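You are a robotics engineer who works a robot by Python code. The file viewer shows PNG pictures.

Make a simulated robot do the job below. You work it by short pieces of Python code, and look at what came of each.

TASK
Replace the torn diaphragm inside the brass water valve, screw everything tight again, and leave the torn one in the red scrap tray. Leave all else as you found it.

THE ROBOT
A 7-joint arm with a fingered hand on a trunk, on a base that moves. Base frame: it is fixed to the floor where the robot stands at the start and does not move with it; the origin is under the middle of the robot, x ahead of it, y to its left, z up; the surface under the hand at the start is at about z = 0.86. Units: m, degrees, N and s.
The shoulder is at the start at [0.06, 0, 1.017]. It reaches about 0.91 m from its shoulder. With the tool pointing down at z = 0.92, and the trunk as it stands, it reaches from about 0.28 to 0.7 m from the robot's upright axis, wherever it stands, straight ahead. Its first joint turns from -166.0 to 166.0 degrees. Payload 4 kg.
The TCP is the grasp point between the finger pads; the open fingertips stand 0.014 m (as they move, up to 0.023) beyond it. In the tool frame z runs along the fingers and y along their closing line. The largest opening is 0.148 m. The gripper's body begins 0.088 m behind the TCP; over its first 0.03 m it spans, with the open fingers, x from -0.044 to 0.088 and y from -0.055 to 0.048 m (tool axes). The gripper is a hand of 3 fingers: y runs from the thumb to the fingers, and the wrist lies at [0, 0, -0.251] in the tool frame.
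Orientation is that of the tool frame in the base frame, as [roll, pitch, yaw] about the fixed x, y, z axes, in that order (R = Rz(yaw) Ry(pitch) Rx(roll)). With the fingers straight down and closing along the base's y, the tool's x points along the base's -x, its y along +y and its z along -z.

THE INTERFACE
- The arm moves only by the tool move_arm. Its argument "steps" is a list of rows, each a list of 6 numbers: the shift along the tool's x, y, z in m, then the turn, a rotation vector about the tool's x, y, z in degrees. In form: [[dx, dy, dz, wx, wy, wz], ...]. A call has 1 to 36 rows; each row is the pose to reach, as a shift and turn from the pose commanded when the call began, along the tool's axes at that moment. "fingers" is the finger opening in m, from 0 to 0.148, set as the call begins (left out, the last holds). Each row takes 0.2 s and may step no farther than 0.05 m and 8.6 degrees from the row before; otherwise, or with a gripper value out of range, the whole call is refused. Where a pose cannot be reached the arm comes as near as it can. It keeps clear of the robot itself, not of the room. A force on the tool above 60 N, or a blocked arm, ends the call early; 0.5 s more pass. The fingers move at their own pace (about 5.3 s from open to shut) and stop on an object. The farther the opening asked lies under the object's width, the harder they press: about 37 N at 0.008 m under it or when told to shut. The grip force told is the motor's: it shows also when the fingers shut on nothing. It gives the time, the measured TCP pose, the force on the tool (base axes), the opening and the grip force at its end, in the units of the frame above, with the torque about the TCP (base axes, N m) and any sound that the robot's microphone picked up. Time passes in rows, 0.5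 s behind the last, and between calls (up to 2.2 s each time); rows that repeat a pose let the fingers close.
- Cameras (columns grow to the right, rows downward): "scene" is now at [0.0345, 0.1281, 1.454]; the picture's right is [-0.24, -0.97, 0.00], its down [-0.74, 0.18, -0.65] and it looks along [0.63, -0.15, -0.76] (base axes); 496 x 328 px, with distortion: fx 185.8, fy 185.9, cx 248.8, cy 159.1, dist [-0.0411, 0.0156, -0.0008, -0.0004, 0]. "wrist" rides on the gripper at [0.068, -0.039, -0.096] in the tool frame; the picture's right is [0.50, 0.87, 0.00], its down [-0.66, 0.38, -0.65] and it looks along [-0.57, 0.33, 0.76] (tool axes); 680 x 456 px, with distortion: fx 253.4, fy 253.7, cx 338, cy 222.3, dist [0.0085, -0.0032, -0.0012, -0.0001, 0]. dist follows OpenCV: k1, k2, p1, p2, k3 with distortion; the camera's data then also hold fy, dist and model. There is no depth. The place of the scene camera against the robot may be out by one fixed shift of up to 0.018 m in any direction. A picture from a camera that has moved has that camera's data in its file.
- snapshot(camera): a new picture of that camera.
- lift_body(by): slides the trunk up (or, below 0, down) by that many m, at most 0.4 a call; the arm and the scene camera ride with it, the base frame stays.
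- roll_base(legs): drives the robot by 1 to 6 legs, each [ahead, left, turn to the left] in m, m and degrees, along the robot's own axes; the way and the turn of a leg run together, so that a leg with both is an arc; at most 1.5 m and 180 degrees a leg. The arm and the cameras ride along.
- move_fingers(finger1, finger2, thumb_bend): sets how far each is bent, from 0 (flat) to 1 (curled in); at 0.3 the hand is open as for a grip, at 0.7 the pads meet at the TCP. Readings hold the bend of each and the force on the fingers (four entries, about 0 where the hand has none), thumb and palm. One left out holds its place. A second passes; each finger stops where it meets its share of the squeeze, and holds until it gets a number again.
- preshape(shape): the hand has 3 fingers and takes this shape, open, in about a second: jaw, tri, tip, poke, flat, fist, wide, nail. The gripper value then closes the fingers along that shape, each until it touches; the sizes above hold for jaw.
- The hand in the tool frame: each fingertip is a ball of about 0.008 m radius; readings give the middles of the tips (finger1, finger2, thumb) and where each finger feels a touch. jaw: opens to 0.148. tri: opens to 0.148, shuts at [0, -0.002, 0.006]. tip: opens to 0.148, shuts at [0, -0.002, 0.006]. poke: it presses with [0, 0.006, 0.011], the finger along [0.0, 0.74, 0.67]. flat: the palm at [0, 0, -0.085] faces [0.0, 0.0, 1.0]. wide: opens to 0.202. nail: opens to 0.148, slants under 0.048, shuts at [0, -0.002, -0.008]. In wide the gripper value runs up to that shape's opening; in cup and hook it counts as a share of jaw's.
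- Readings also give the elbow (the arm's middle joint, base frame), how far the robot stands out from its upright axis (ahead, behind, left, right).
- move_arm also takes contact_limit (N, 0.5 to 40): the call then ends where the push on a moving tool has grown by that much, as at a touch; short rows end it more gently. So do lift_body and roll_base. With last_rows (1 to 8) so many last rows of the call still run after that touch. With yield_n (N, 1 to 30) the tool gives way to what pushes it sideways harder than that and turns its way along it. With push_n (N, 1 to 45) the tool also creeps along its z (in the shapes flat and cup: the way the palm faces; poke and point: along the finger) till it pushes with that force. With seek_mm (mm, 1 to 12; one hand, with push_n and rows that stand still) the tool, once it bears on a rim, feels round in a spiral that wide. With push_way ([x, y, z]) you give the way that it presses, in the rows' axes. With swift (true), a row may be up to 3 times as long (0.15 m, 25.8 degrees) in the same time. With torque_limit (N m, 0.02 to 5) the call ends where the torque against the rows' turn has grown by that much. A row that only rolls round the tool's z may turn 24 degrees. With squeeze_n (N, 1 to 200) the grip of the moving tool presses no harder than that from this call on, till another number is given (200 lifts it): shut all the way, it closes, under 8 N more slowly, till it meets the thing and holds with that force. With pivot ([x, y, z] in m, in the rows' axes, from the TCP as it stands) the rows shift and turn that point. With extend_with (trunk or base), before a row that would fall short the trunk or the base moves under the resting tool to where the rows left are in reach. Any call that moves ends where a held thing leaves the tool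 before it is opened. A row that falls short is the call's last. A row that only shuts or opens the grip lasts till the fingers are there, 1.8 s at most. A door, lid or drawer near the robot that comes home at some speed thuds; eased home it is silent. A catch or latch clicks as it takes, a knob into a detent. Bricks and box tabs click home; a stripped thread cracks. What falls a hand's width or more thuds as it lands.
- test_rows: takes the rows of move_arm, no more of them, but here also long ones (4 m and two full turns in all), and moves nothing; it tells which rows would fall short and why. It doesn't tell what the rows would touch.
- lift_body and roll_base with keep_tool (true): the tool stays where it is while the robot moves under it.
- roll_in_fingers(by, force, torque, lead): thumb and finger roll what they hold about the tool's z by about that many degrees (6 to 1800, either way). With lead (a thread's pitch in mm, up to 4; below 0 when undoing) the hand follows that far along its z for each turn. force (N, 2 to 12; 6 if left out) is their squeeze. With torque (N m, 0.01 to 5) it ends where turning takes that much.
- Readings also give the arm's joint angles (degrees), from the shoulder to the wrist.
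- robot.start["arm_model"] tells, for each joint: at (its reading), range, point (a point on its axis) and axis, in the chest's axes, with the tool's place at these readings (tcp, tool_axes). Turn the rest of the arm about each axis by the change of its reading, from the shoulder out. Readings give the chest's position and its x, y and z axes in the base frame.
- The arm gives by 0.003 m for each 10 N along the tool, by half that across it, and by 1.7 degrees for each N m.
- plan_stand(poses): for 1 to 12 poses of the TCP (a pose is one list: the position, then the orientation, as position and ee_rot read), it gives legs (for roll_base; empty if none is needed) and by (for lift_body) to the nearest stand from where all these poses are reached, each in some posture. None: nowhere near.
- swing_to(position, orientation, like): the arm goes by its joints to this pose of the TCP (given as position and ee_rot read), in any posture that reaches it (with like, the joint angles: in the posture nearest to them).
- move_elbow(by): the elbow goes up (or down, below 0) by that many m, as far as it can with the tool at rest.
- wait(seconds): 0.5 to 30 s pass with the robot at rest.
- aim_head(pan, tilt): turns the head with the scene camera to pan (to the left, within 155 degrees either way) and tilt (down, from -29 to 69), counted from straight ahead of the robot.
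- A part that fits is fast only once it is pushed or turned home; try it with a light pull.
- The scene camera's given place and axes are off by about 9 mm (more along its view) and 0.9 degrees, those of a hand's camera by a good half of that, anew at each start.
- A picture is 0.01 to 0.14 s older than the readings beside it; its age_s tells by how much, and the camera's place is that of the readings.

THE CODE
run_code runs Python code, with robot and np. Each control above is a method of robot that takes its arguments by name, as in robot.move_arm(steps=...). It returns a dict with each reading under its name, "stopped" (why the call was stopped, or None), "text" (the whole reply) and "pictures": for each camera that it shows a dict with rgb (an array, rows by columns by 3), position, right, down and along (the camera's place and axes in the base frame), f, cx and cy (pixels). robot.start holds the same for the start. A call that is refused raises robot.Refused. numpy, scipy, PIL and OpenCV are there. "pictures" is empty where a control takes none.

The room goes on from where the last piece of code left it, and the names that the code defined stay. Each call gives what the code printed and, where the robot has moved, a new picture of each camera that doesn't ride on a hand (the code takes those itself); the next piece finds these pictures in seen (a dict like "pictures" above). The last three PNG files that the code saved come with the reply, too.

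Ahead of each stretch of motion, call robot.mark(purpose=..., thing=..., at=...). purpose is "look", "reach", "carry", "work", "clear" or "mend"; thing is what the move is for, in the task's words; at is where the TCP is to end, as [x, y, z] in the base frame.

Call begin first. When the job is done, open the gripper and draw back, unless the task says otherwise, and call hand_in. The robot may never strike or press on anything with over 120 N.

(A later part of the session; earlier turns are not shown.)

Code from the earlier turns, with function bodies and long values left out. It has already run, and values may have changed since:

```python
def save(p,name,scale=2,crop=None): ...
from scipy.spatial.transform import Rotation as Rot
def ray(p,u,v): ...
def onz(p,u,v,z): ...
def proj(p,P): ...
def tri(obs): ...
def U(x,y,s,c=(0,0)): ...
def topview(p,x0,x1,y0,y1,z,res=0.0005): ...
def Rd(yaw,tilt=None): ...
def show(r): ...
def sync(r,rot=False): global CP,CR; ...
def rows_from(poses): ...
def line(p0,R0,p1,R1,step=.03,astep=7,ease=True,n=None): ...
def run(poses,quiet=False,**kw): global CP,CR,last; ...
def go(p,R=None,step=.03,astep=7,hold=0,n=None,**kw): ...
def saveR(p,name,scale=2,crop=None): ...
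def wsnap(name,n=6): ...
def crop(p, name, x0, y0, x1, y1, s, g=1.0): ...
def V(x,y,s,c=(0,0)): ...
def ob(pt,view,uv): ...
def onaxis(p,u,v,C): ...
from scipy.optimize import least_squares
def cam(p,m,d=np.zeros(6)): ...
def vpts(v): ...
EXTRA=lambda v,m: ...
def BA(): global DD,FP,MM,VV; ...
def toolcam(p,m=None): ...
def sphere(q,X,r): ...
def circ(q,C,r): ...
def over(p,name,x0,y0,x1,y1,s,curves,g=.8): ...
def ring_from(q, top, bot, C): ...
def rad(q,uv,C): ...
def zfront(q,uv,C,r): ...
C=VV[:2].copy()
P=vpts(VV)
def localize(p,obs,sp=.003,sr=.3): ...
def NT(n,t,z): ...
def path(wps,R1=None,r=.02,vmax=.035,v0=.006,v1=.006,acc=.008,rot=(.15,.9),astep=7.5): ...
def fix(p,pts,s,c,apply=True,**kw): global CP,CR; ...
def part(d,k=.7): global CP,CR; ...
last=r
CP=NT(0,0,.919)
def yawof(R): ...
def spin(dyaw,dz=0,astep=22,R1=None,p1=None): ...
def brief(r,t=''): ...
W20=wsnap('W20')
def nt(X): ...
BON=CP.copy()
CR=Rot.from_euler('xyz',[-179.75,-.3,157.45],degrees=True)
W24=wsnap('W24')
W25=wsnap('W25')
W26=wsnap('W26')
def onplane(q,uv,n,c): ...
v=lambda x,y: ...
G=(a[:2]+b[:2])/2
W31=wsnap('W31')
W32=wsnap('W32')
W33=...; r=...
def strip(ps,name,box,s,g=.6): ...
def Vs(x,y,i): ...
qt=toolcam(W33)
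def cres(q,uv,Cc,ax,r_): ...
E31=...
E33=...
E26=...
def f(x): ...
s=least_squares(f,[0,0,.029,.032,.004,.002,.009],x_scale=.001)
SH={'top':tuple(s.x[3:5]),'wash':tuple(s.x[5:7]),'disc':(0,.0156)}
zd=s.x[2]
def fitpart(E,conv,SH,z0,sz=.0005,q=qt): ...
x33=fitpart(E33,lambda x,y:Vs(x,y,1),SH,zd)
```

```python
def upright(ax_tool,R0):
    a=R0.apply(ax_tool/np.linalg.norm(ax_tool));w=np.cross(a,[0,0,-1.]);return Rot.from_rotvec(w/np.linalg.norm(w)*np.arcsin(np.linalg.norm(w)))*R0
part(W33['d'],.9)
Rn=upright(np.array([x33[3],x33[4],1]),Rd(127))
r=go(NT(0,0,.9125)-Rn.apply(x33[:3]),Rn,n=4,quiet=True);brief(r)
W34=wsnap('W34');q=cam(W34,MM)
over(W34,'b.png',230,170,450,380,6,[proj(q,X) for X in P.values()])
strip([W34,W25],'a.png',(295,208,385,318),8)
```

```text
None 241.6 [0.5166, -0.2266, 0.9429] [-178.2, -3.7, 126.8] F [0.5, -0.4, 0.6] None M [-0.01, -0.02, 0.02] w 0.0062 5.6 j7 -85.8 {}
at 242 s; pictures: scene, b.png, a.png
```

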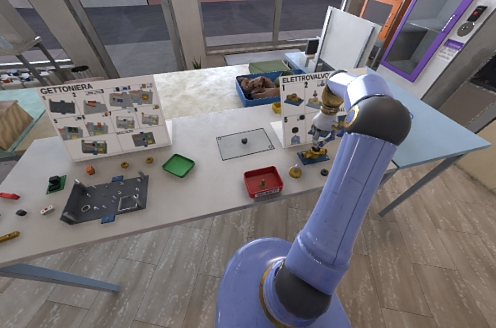

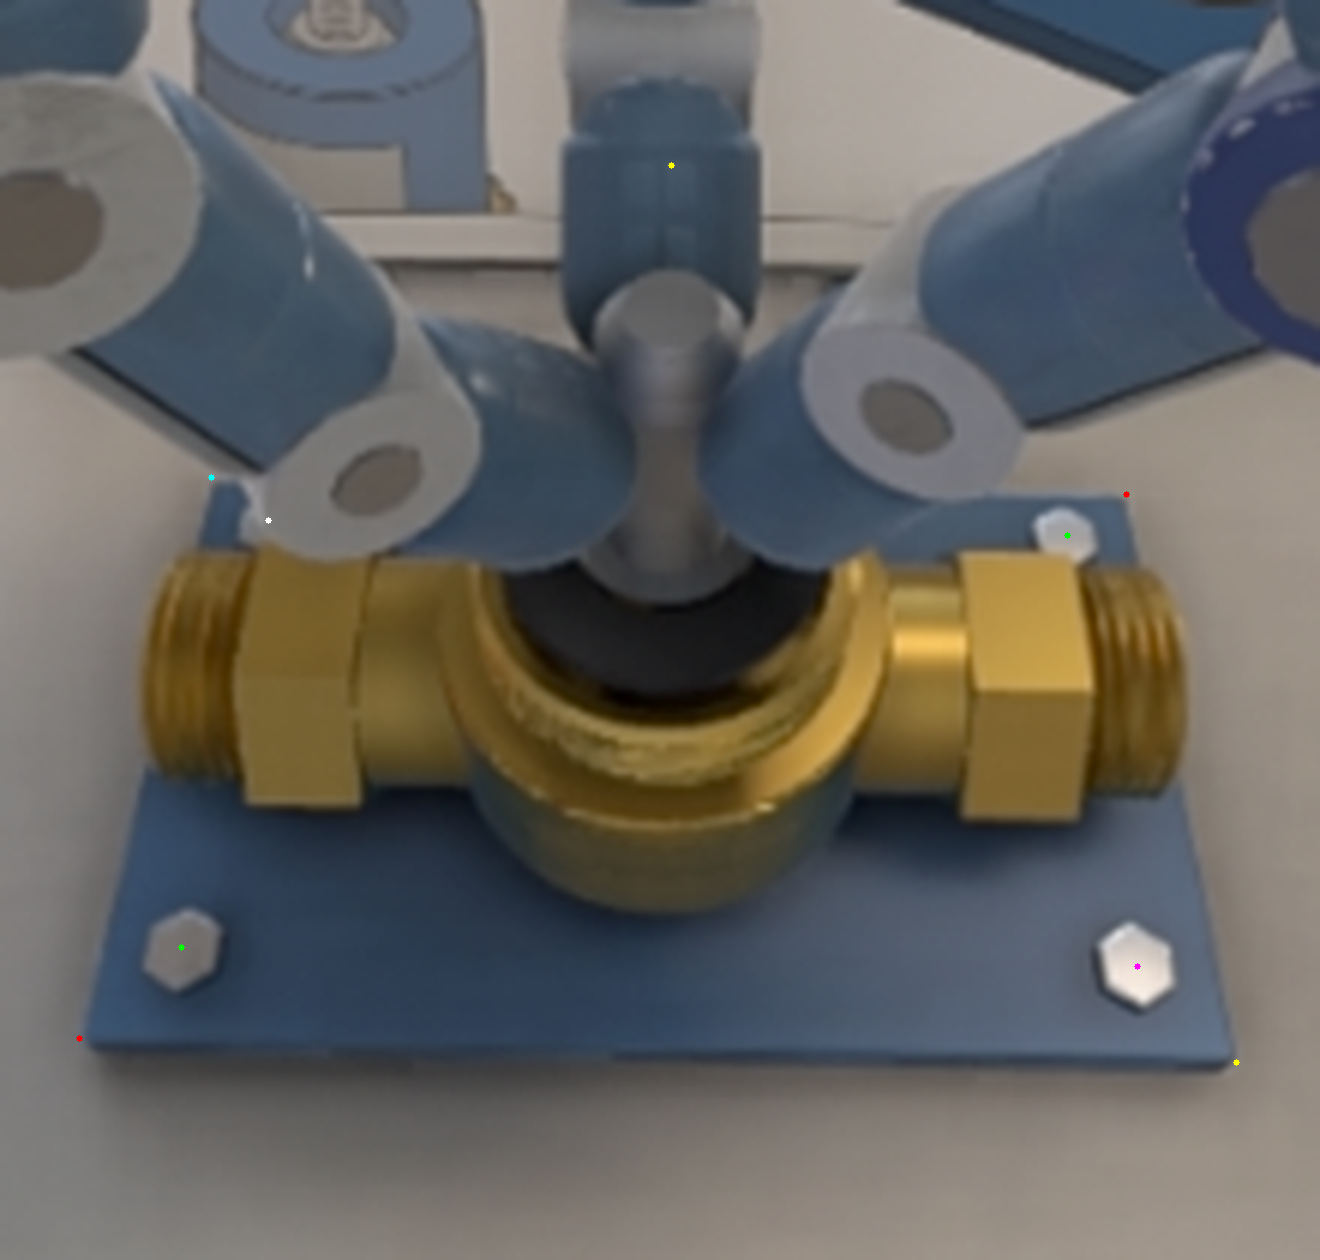

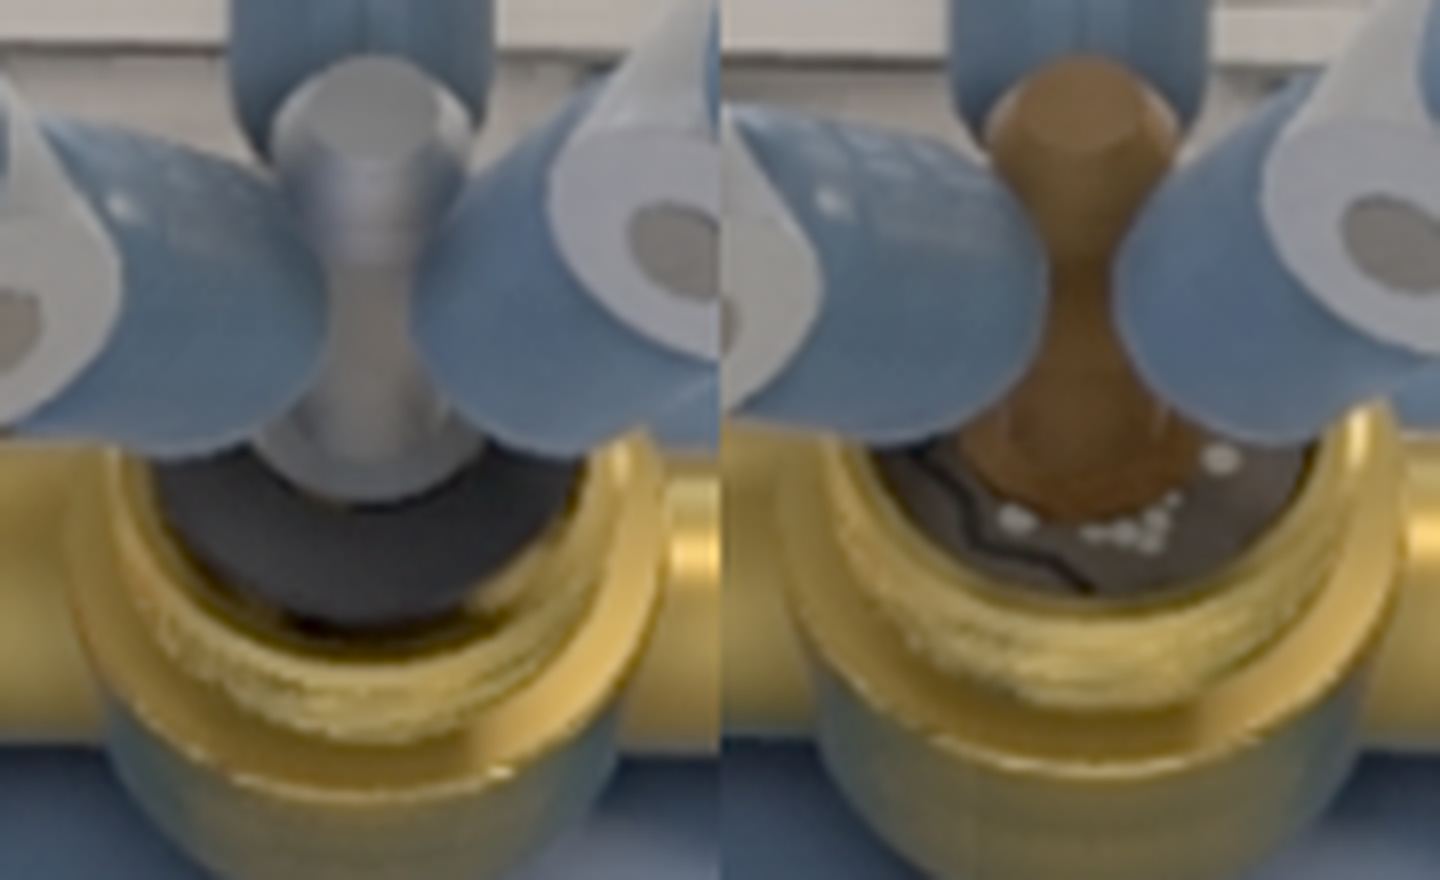

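```python
q=fix(W34,dict(boltNL=(184,948),boltNR=(1136,965),boltFR=(1065,535),cNL=(84,1042),cNR=(1234,1062),cFR=(1125,495)),6,(230,170),apply=False)
part(W34['d'],1)
D=CP+CR.apply(x33[:3]);print('disc',nt(D))
p1=CP+np.r_[(C-D[:2])*.8,-.001]
r=run([(p1,CR)]+line(p1,CR,p1+[0,0,-.012],CR,step=.001,ease=False),contact_limit=2.5,quiet=True);brief(r)
CP[2]=r['position'][2]-.0007
W35=wsnap('W35');q=cam(W35,MM)
over(W35,'b.png',230,170,450,380,6,[proj(q,X) for X in P.values()])
```

```text
loc d mm [-0.02 -0.12  0.87] rot [-0.06  0.18  0.1 ] cost 3.5 TCP [ 0.5139 -0.2262  0.941 ]
disc [-0.     -0.0001  0.9134]
time_s: 244.8
position: [0.5156, -0.2261, 0.9309]
ee_rot: [-178.2, -3.7, 126.8]
ft_force: [-1.0, 0.0, 0.8]
moment: [-0.03, -0.02, -0.02]
grip_width: 0.0069
grip_force: 6.6
shape: tip
bend: [0.68, 0.69, 0.68]
finger forces: [8.0, 4.4, 0.0, 0.0, 8.3, 0.0]
fingertips: [[0.0103, 0.0065, 0.0075], [-0.0097, 0.0048, 0.006], [0.0003, -0.0122, 0.0059]]
touch: [[0.0049, 0.0026, 0.0068], [-0.0038, 0.0028, 0.0059], [-0.0004, -0.0067, 0.0068]]
joint angles: [45.3, 36.7, 20.1, 77.1, -14.4, 72.2, -85.6]
elbow: [0.3343, 0.01, 1.268]
joints allow a turn about the tool's z of: [300.0, -110.0]
trunk travel left (down, up): [-0.453, 0.137]
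robot x, y, heading: [0.1845, 0.2477, -25.1]
stands out: [0.565, 0.345, 0.322, 0.344]
chest position: [0.1894, 0.2442, 1.019]
chest axes: [[0.9053, -0.4247, -0.0001], [0.4247, 0.9053, 0.0], [0.0, 0.0, 1.0]]
head pan, tilt: [-13.7, 49.7]
stopped in row 13: the force on the tool changed by as much as was asked; the commanded pose now lies on the row's line, as far along as the tool got
 stopped in row 13: the force on the tool changed by as much as was asked; the commanded pose now lies on the row's line, as far along as the tool got 244.8 [0.5156, -0.2261, 0.9309] [-178.2, -3.7, 126.8] F [-1.0, 0.0, 0.8] None M [-0.03, -0.02, -0.02] w 0.0069 6.6 j7 -85.6 {}
at 245 s; pictures: scene, b.png
```

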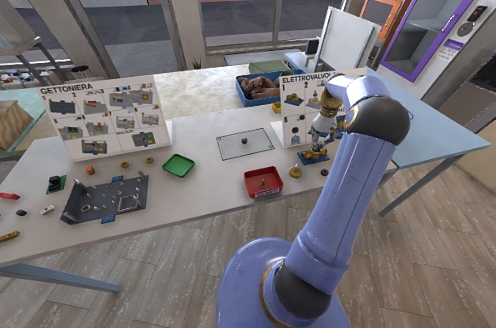

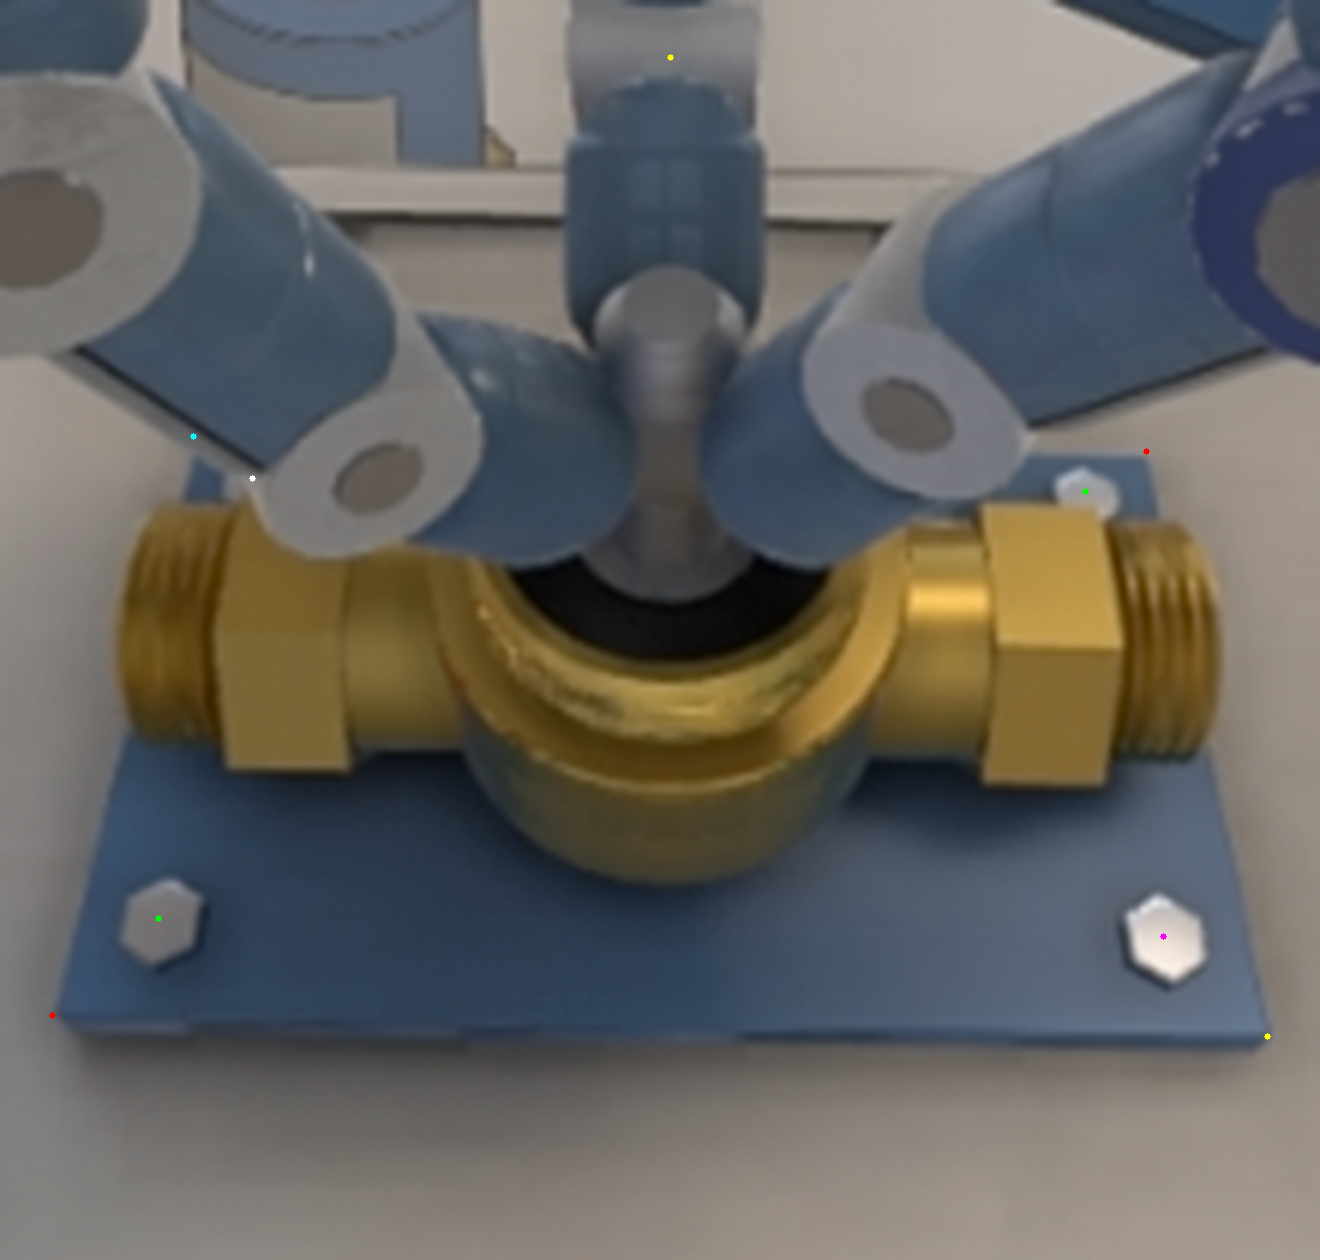

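```python
q=fix(W35,dict(boltNL=(163,921),boltNR=(1165,938),boltFR=(1086,493),cNL=(53,1018),cNR=(1272,1039),cFR=(1148,454)),6,(230,170),apply=False);part(W35['d'],.8)
robot.mark(purpose='clear',thing='new diaphragm',at=NT(0,0,.961).tolist())
ps=[(CP.copy(),CR)]*2+line(CP,CR,NT(0,0,.961),Rd(127),n=4)
r=run(ps,fingers=.064,quiet=True);brief(r)
W36=wsnap('W36');q=cam(W36,MM)
over(W36,'b.png',230,170,450,380,6,[proj(q,X) for X in P.values()])
strip([W36,W24],'a.png',(290,235,390,345),8,.7)
```

```text
loc d mm [0.22 0.26 0.18] rot [-0.05 -0.12  0.03] cost 5.9 TCP [ 0.5142 -0.2259  0.9304]
 None 247.7 [0.5138, -0.2264, 0.9613] [180.0, 0.0, 127.0] F [-0.1, 0.5, 0.9] None M [-0.03, -0.05, -0.02] w 0.0637 0.0 j7 -87.6 {}
at 248 s; pictures: scene, b.png, a.png
```

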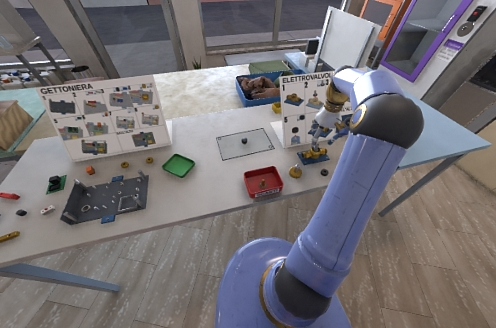

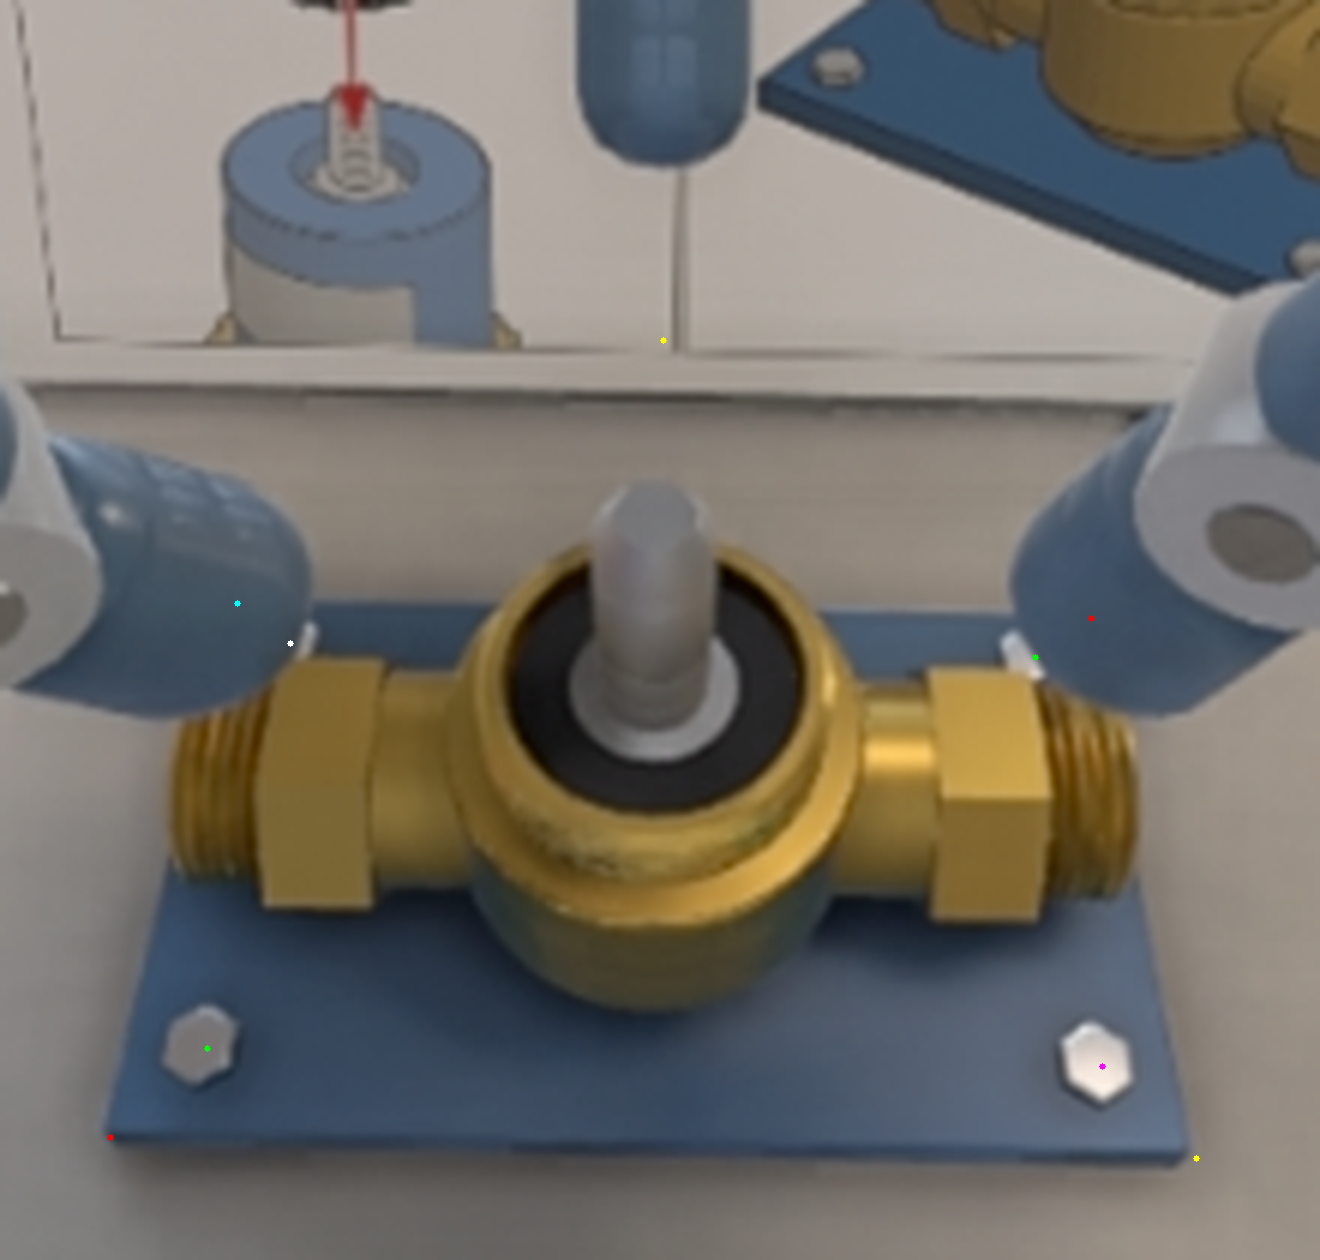

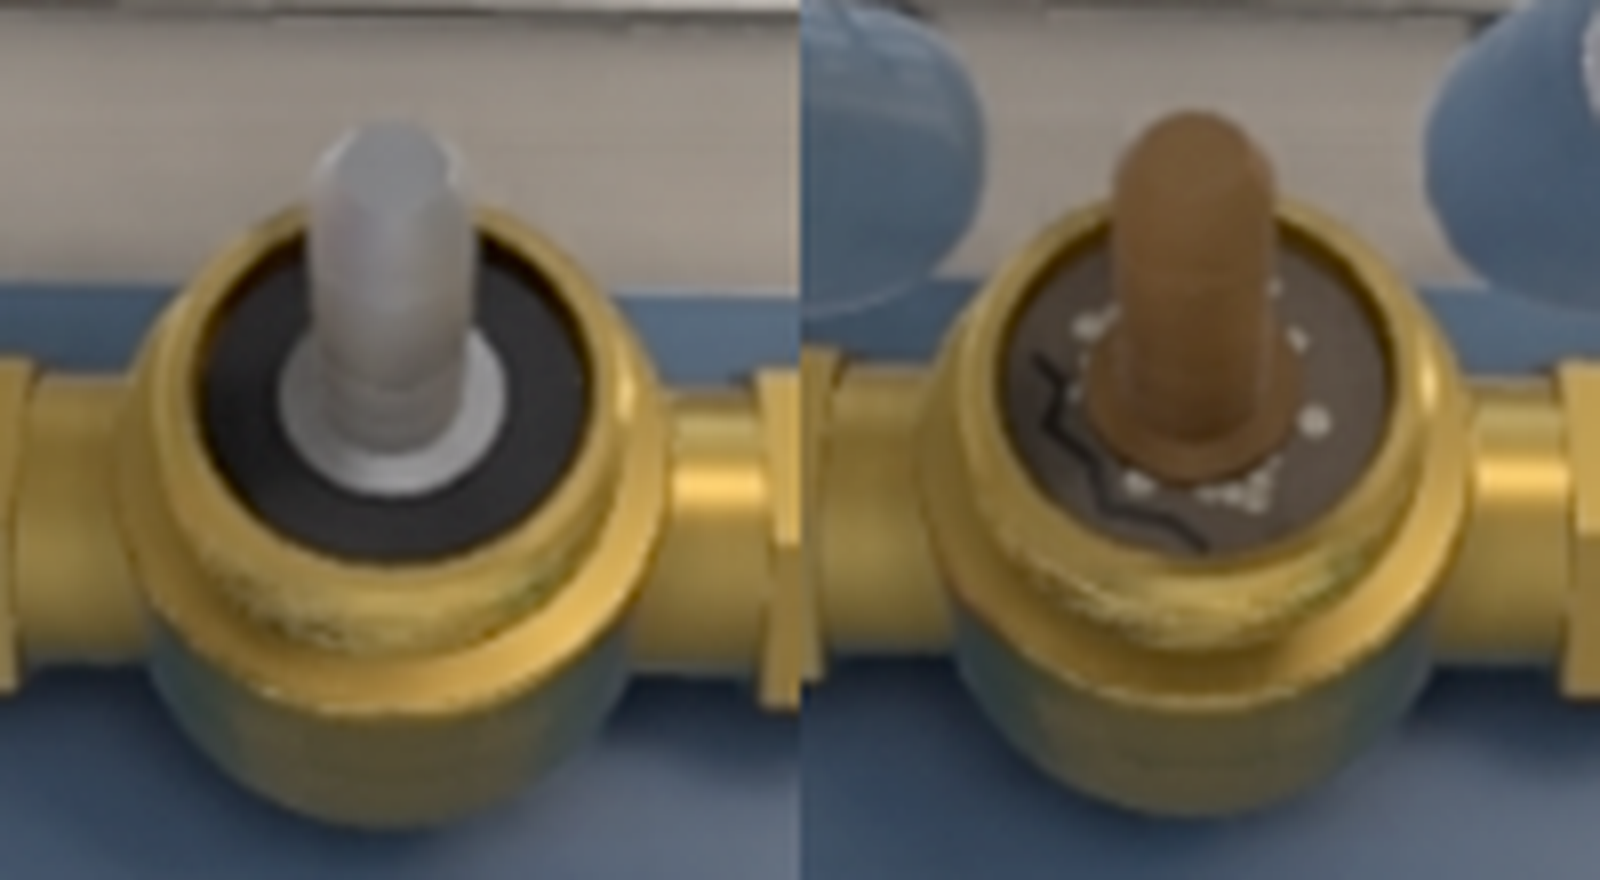

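```python
robot.mark(purpose='reach',thing='brass bonnet',at=[BON[0],BON[1],.8765])
B=np.array([.5018,-.0952])
r=run(path([NT(0,0,.978),[*B,.975],[*B,.902]],Rd(157),r=[.012,.025],rot=(.1,.7)),fingers=.06,quiet=True);brief(r)
W37=wsnap('W37');q=cam(W37,MM)
over(W37,'b.png',250,150,480,350,6,[proj(q,[*B,.9245]),circ(q,[*B,.876],.024),circ(q,[*B,.9085],.0067)]+[proj(q,X) for X in P.values()])
```

```text
None 250.1 [0.5038, -0.0967, 0.9045] [179.8, -0.1, 157.1] F [-0.1, 0.4, 0.3] None M [0.02, 0.02, 0.01] w 0.0605 0.1 j7 -107.8 {}
at 250 s; pictures: scene, b.png
```

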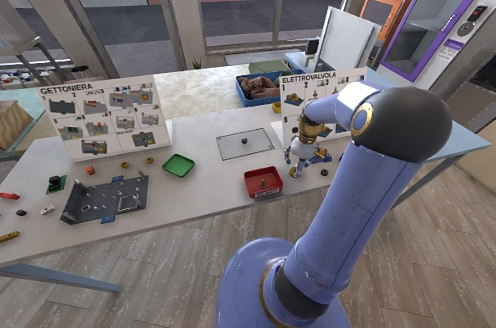

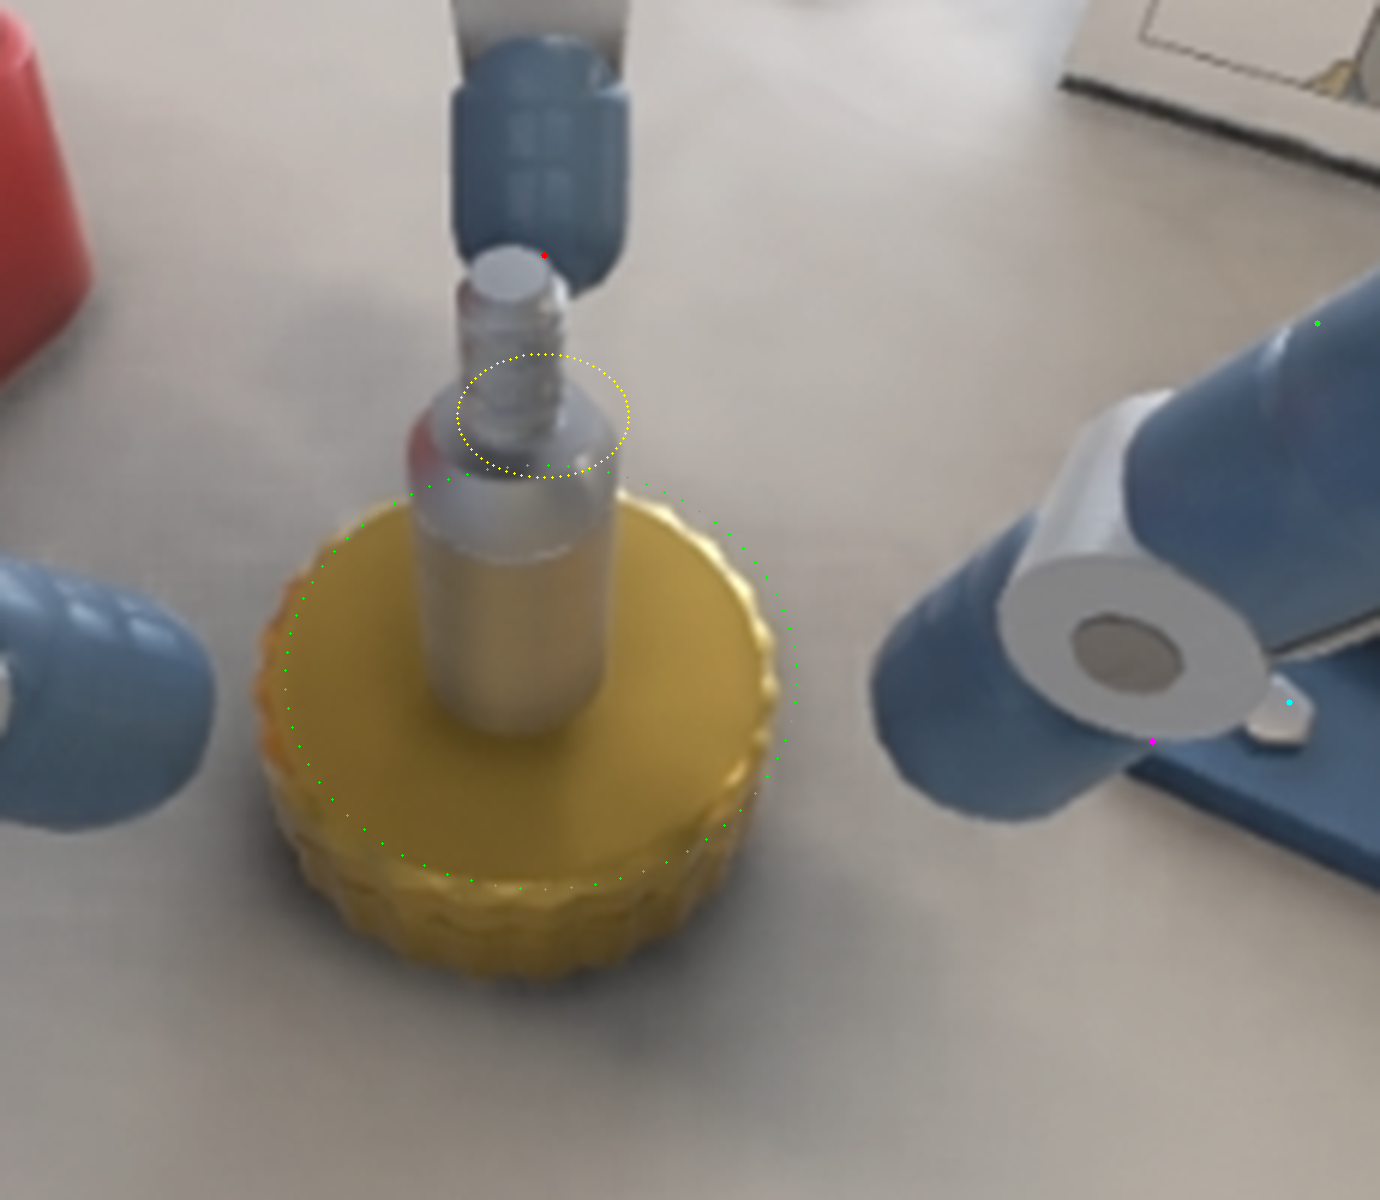

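```python
v=lambda x,y:V(x,y,6,(250,150))
a=onz(q,*v(510,273),.9240);b=onz(q,*v(516,668),.8758);print(a,b)
B=(a[:2]+b[:2])/2
r=go([*B,.8762],step=.012,fingers=.056,quiet=True);brief(r)
r=go(CP,fingers=0,squeeze_n=12,hold=1,quiet=True);brief(r);print(r['fingertips'],r['finger forces'])
W38=wsnap('W38')
if .04<r['grip_width']<.05 and r['grip_force']>5:
    robot.mark(purpose='carry',thing='brass bonnet',at=NT(0,0,.92).tolist())
    r=run(path([[*B,.98],NT(0,0,.985),NT(0,0,.962)],Rd(187),r=[.035,.015],rot=(.25,.9)),quiet=True);brief(r)
    W39=wsnap('W39');q=cam(W39,MM)
    over(W39,'b.png',230,110,470,430,4.5,[proj(q,X) for X in P.values()])
    strip([W38,W39],'a.png',(280,115,400,295),7,.7)
```

```text
[ 0.50013836 -0.09298772  0.924     ] [ 0.50000708 -0.09304825  0.8758    ]
 None 251.3 [0.5013, -0.0924, 0.876] [179.8, -0.1, 157.1] F [-0.2, -0.2, -1.4] None M [-0.01, 0.01, -0.01] w 0.0567 0.1 j7 -106.3 {}
 None 252.7 [0.5015, -0.0925, 0.8761] [179.8, -0.1, 157.1] F [-0.6, 0.0, 0.3] [-0.19, -0.13, -0.01] M [-0.01, 0.03, 0.01] w 0.0456 11.7 j7 -106.3 {}
[[0.0242, 0.0131, 0.0047], [-0.0255, 0.0152, 0.0055], [0.0001, -0.0292, 0.0052]] [9.7, 10.0, 0.1, 0.0, 10.2, 0.0]
 None 255.3 [0.5141, -0.2271, 0.9631] [179.7, 0.0, -173.1] F [0.1, 0.5, -1.9] None M [0.04, 0.0, -0.02] w 0.0453 12.1 j7 -143.4 {}
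at 255 s; pictures: scene, b.png, a.png
```

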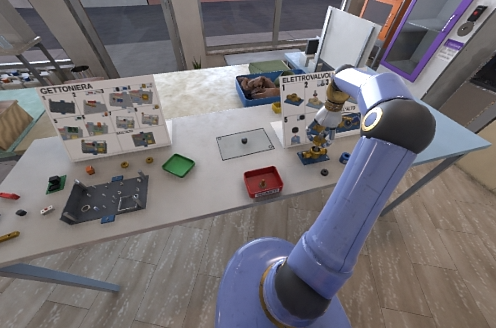

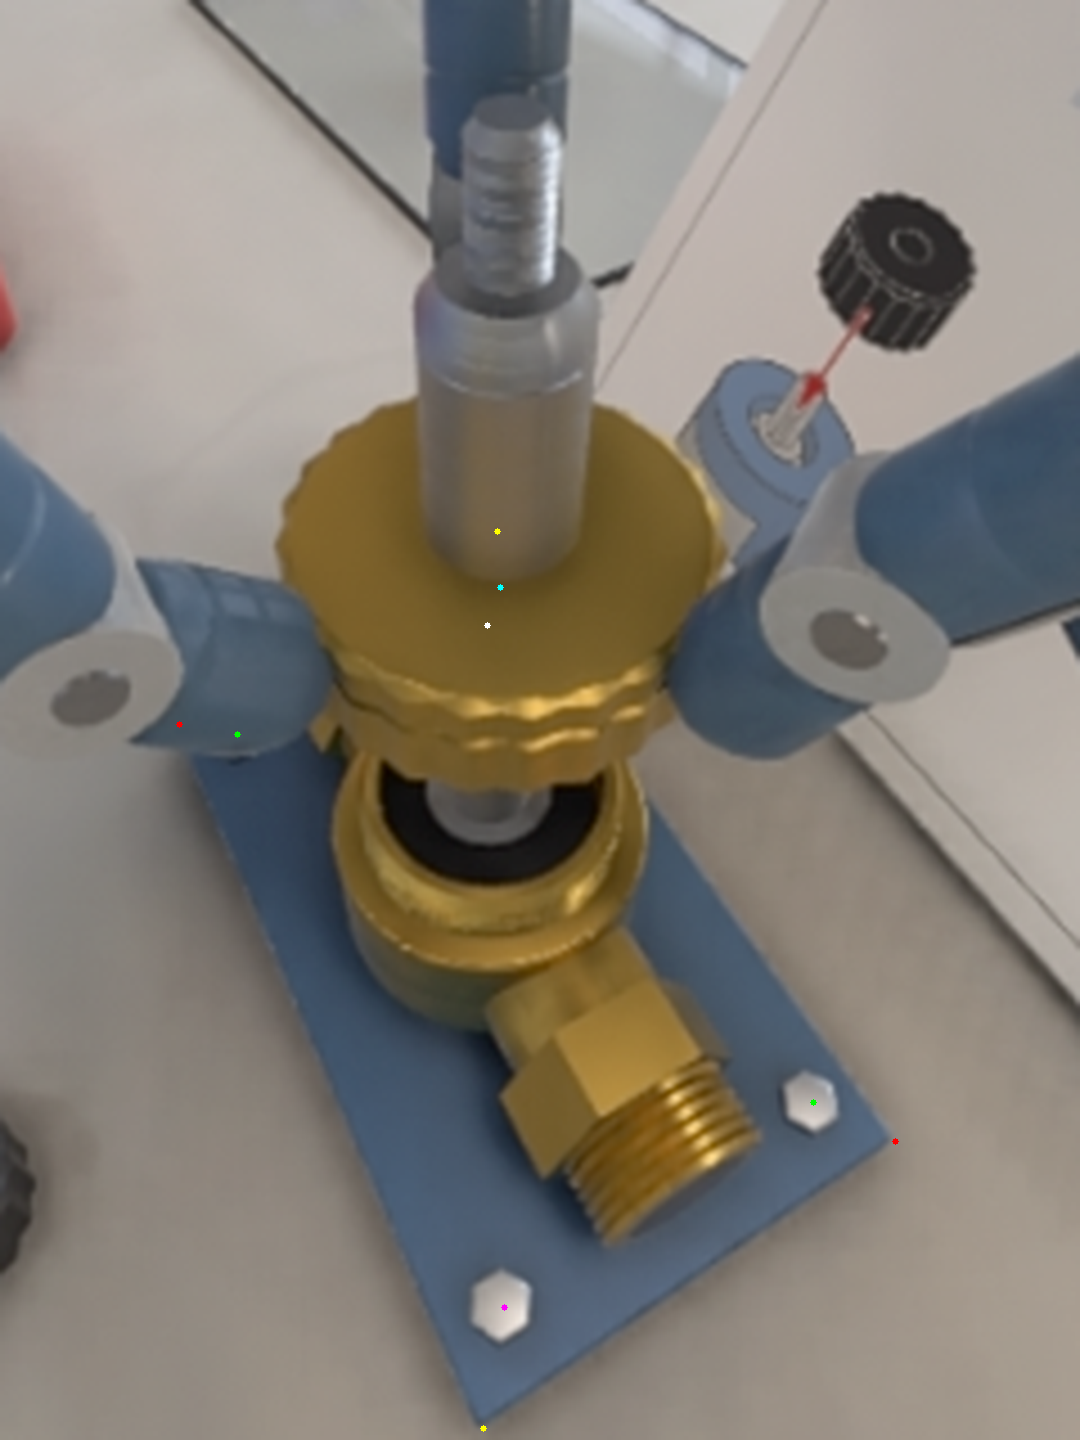

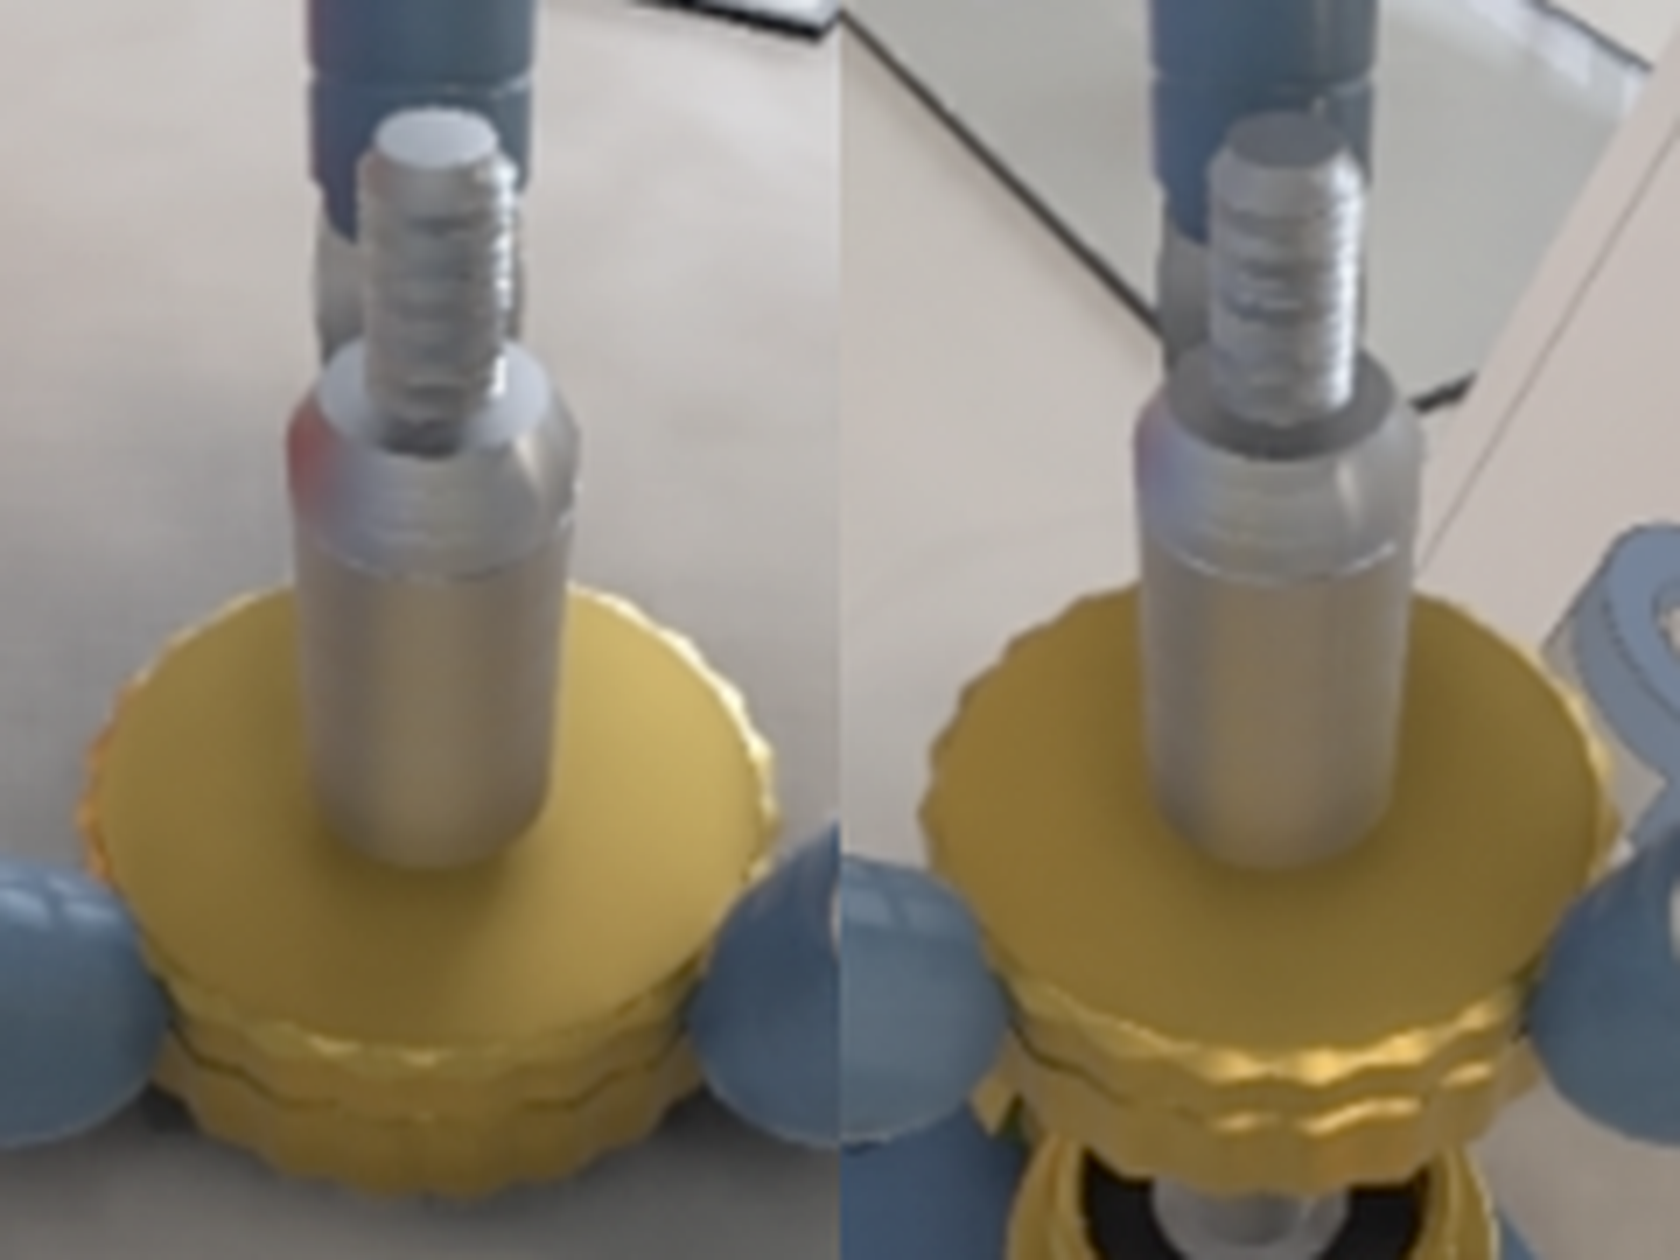

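```python
q=fix(W39,dict(boltNR=(501,1306),boltFR=(811,1101),cNR=(480,1424),cFR=(892,1139)),4.5,(230,110),apply=False,sr=.2)
print('washer',nt(onz(q,*V(488,843,4.5,(230,110)),.9057)),np.linalg.norm(onz(q,*V(488,843,4.5,(230,110)),.9057)[:2]-C))
st=onplane(qt,V(1287-840,139,7,(280,115)),[0,0,1],-.0478)
tp=(onplane(qt,V(917-840,815,7,(280,115)),[0,0,1],.0008)+onplane(qt,V(1621-840,815,7,(280,115)),[0,0,1],.0008))/2
fr=onplane(qt,V(1271-840,870,7,(280,115)),[0,0,1],.0003)+.0087*np.array([-.866,.5,0])
print('stud',st*1e3,'rim',tp*1e3,'tube foot',fr*1e3)
print('W18 stud',onplane(qt,V(658,109,5.5,(220,120)),[0,0,1],-.0462)*1e3,'foot',(onplane(qt,V(657,668,5.5,(220,120)),[0,0,1],.0019)+.0087*np.array([-.866,.5,0]))*1e3)
```

```text
loc d mm [ 0.02 -0.43  0.05] rot [-0.    0.05 -0.06] cost 4.5 TCP [ 0.513  -0.2266  0.962 ]
washer [-0.0047 -0.0072  0.9057] 0.008619157126843881
stud [ -1.0303632   -0.49624089 -47.8       ] rim [ 0.99274718 -1.1154916   0.8       ] tube foot [-1.89854198  0.51156729  0.3       ]
W18 stud [  0.11215084   0.530487   -46.2       ] foot [-1.37794758  1.35123853  1.9       ]
at 255 s; pictures: none, as the robot has not moved
```

```python
part(W39['d'],1)
xy=C-CR.apply([-.0003,-.00025,0])[:2];print(xy,CP)
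def runq(ps,t='',**kw):
    global CP,CR,last
    r=robot.move_arm(steps=rows_from(ps),**kw);last=r;CP,CR=np.array(ps[-1][0],float),ps[-1][1];brief(r,t)
    known=('time_s','position','ee_rot','ft_force','mean force','moment','grip_','shape','bend','finger','touch','joint','elbow','trunk','robot x','stands','chest','head')
    ex=[l for l in r['text'].split('\n') if not l.startswith(known) and l!=r['stopped']]
    if ex: print('   ',ex)
    return r
ps=[(np.r_[xy,.958],CR)]+line([*xy,.958],CR,[*xy,.928],CR,step=.003,ease=False)+line([*xy,.928],CR,[*xy,.915],CR,step=.0015,ease=False)
r=runq(ps,'lower',contact_limit=4)
if r['stopped']: CP[2]=r['position'][2]-.0008
W40=wsnap('W40');q=cam(W40,MM)
over(W40,'b.png',230,110,470,430,4.5,[proj(q,X) for X in P.values()])
```

```text
[ 0.51263773 -0.22597591] [ 0.51298854 -0.22661995  0.96204667]
lower stopped in row 17: the force on the tool changed by as much as was asked; the commanded pose now lies on the row's line, as far along as the tool got 259.2 [0.5133, -0.2259, 0.9227] [179.7, 0.0, -173.1] F [-0.4, -0.1, -1.8] None M [0.0, -0.02, -0.02] w 0.0455 12.1 j7 -142.3 {}
at 259 s; pictures: scene, b.png
```

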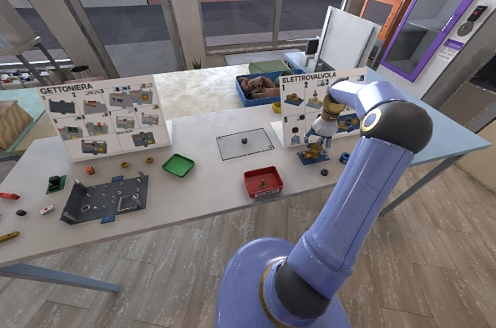

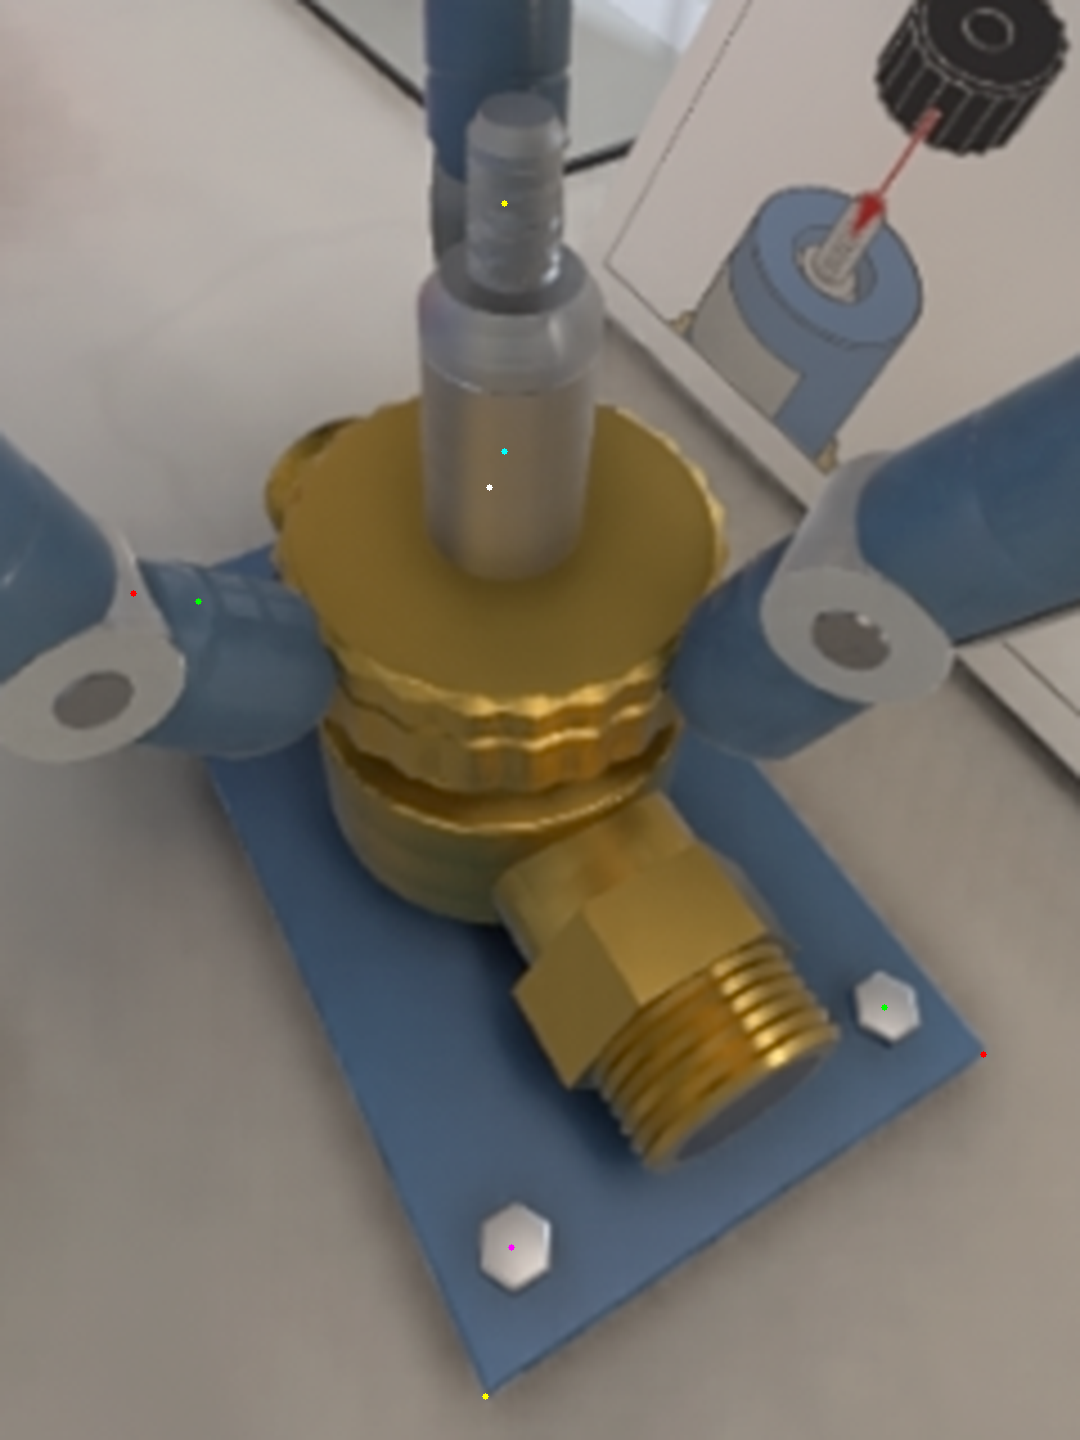

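```python
q=fix(W40,dict(boltNR=(516,1245),boltFR=(887,1006),cNR=(487,1397),cFR=(987,1050)),4.5,(230,110),apply=False,sr=.15)
zt=CP[2]+W40['d'][2]
print('stud',onz(q,*V(516,110,4.5,(230,110)),zt+.048)-np.r_[C,0])
over(W40,'a.png',275,120,410,305,7,[circ(q,[*C,z],r_) for z,r_ in[(zt-.0003,.0235),(zt-.0163,.0238),(.8975,.0232),(zt+.048,.0033)]])
q20=cam(W20,MM,W20['d']);z20=.9219
over(W20,'b.png',275,120,410,305,7,[circ(q20,[*C,z],r_) for z,r_ in[(z20-.0003,.0235),(z20-.0163,.0238),(.8975,.0232),(z20+.048,.0033)]])
```

```text
loc d mm [-0.08  0.19 -0.69] rot [ 0.   -0.02  0.14] cost 11.8 TCP [ 0.5126 -0.2258  0.9212]
stud [ 0.00077593 -0.00026018  0.9692129 ]
at 259 s; pictures: a.png, b.png
```

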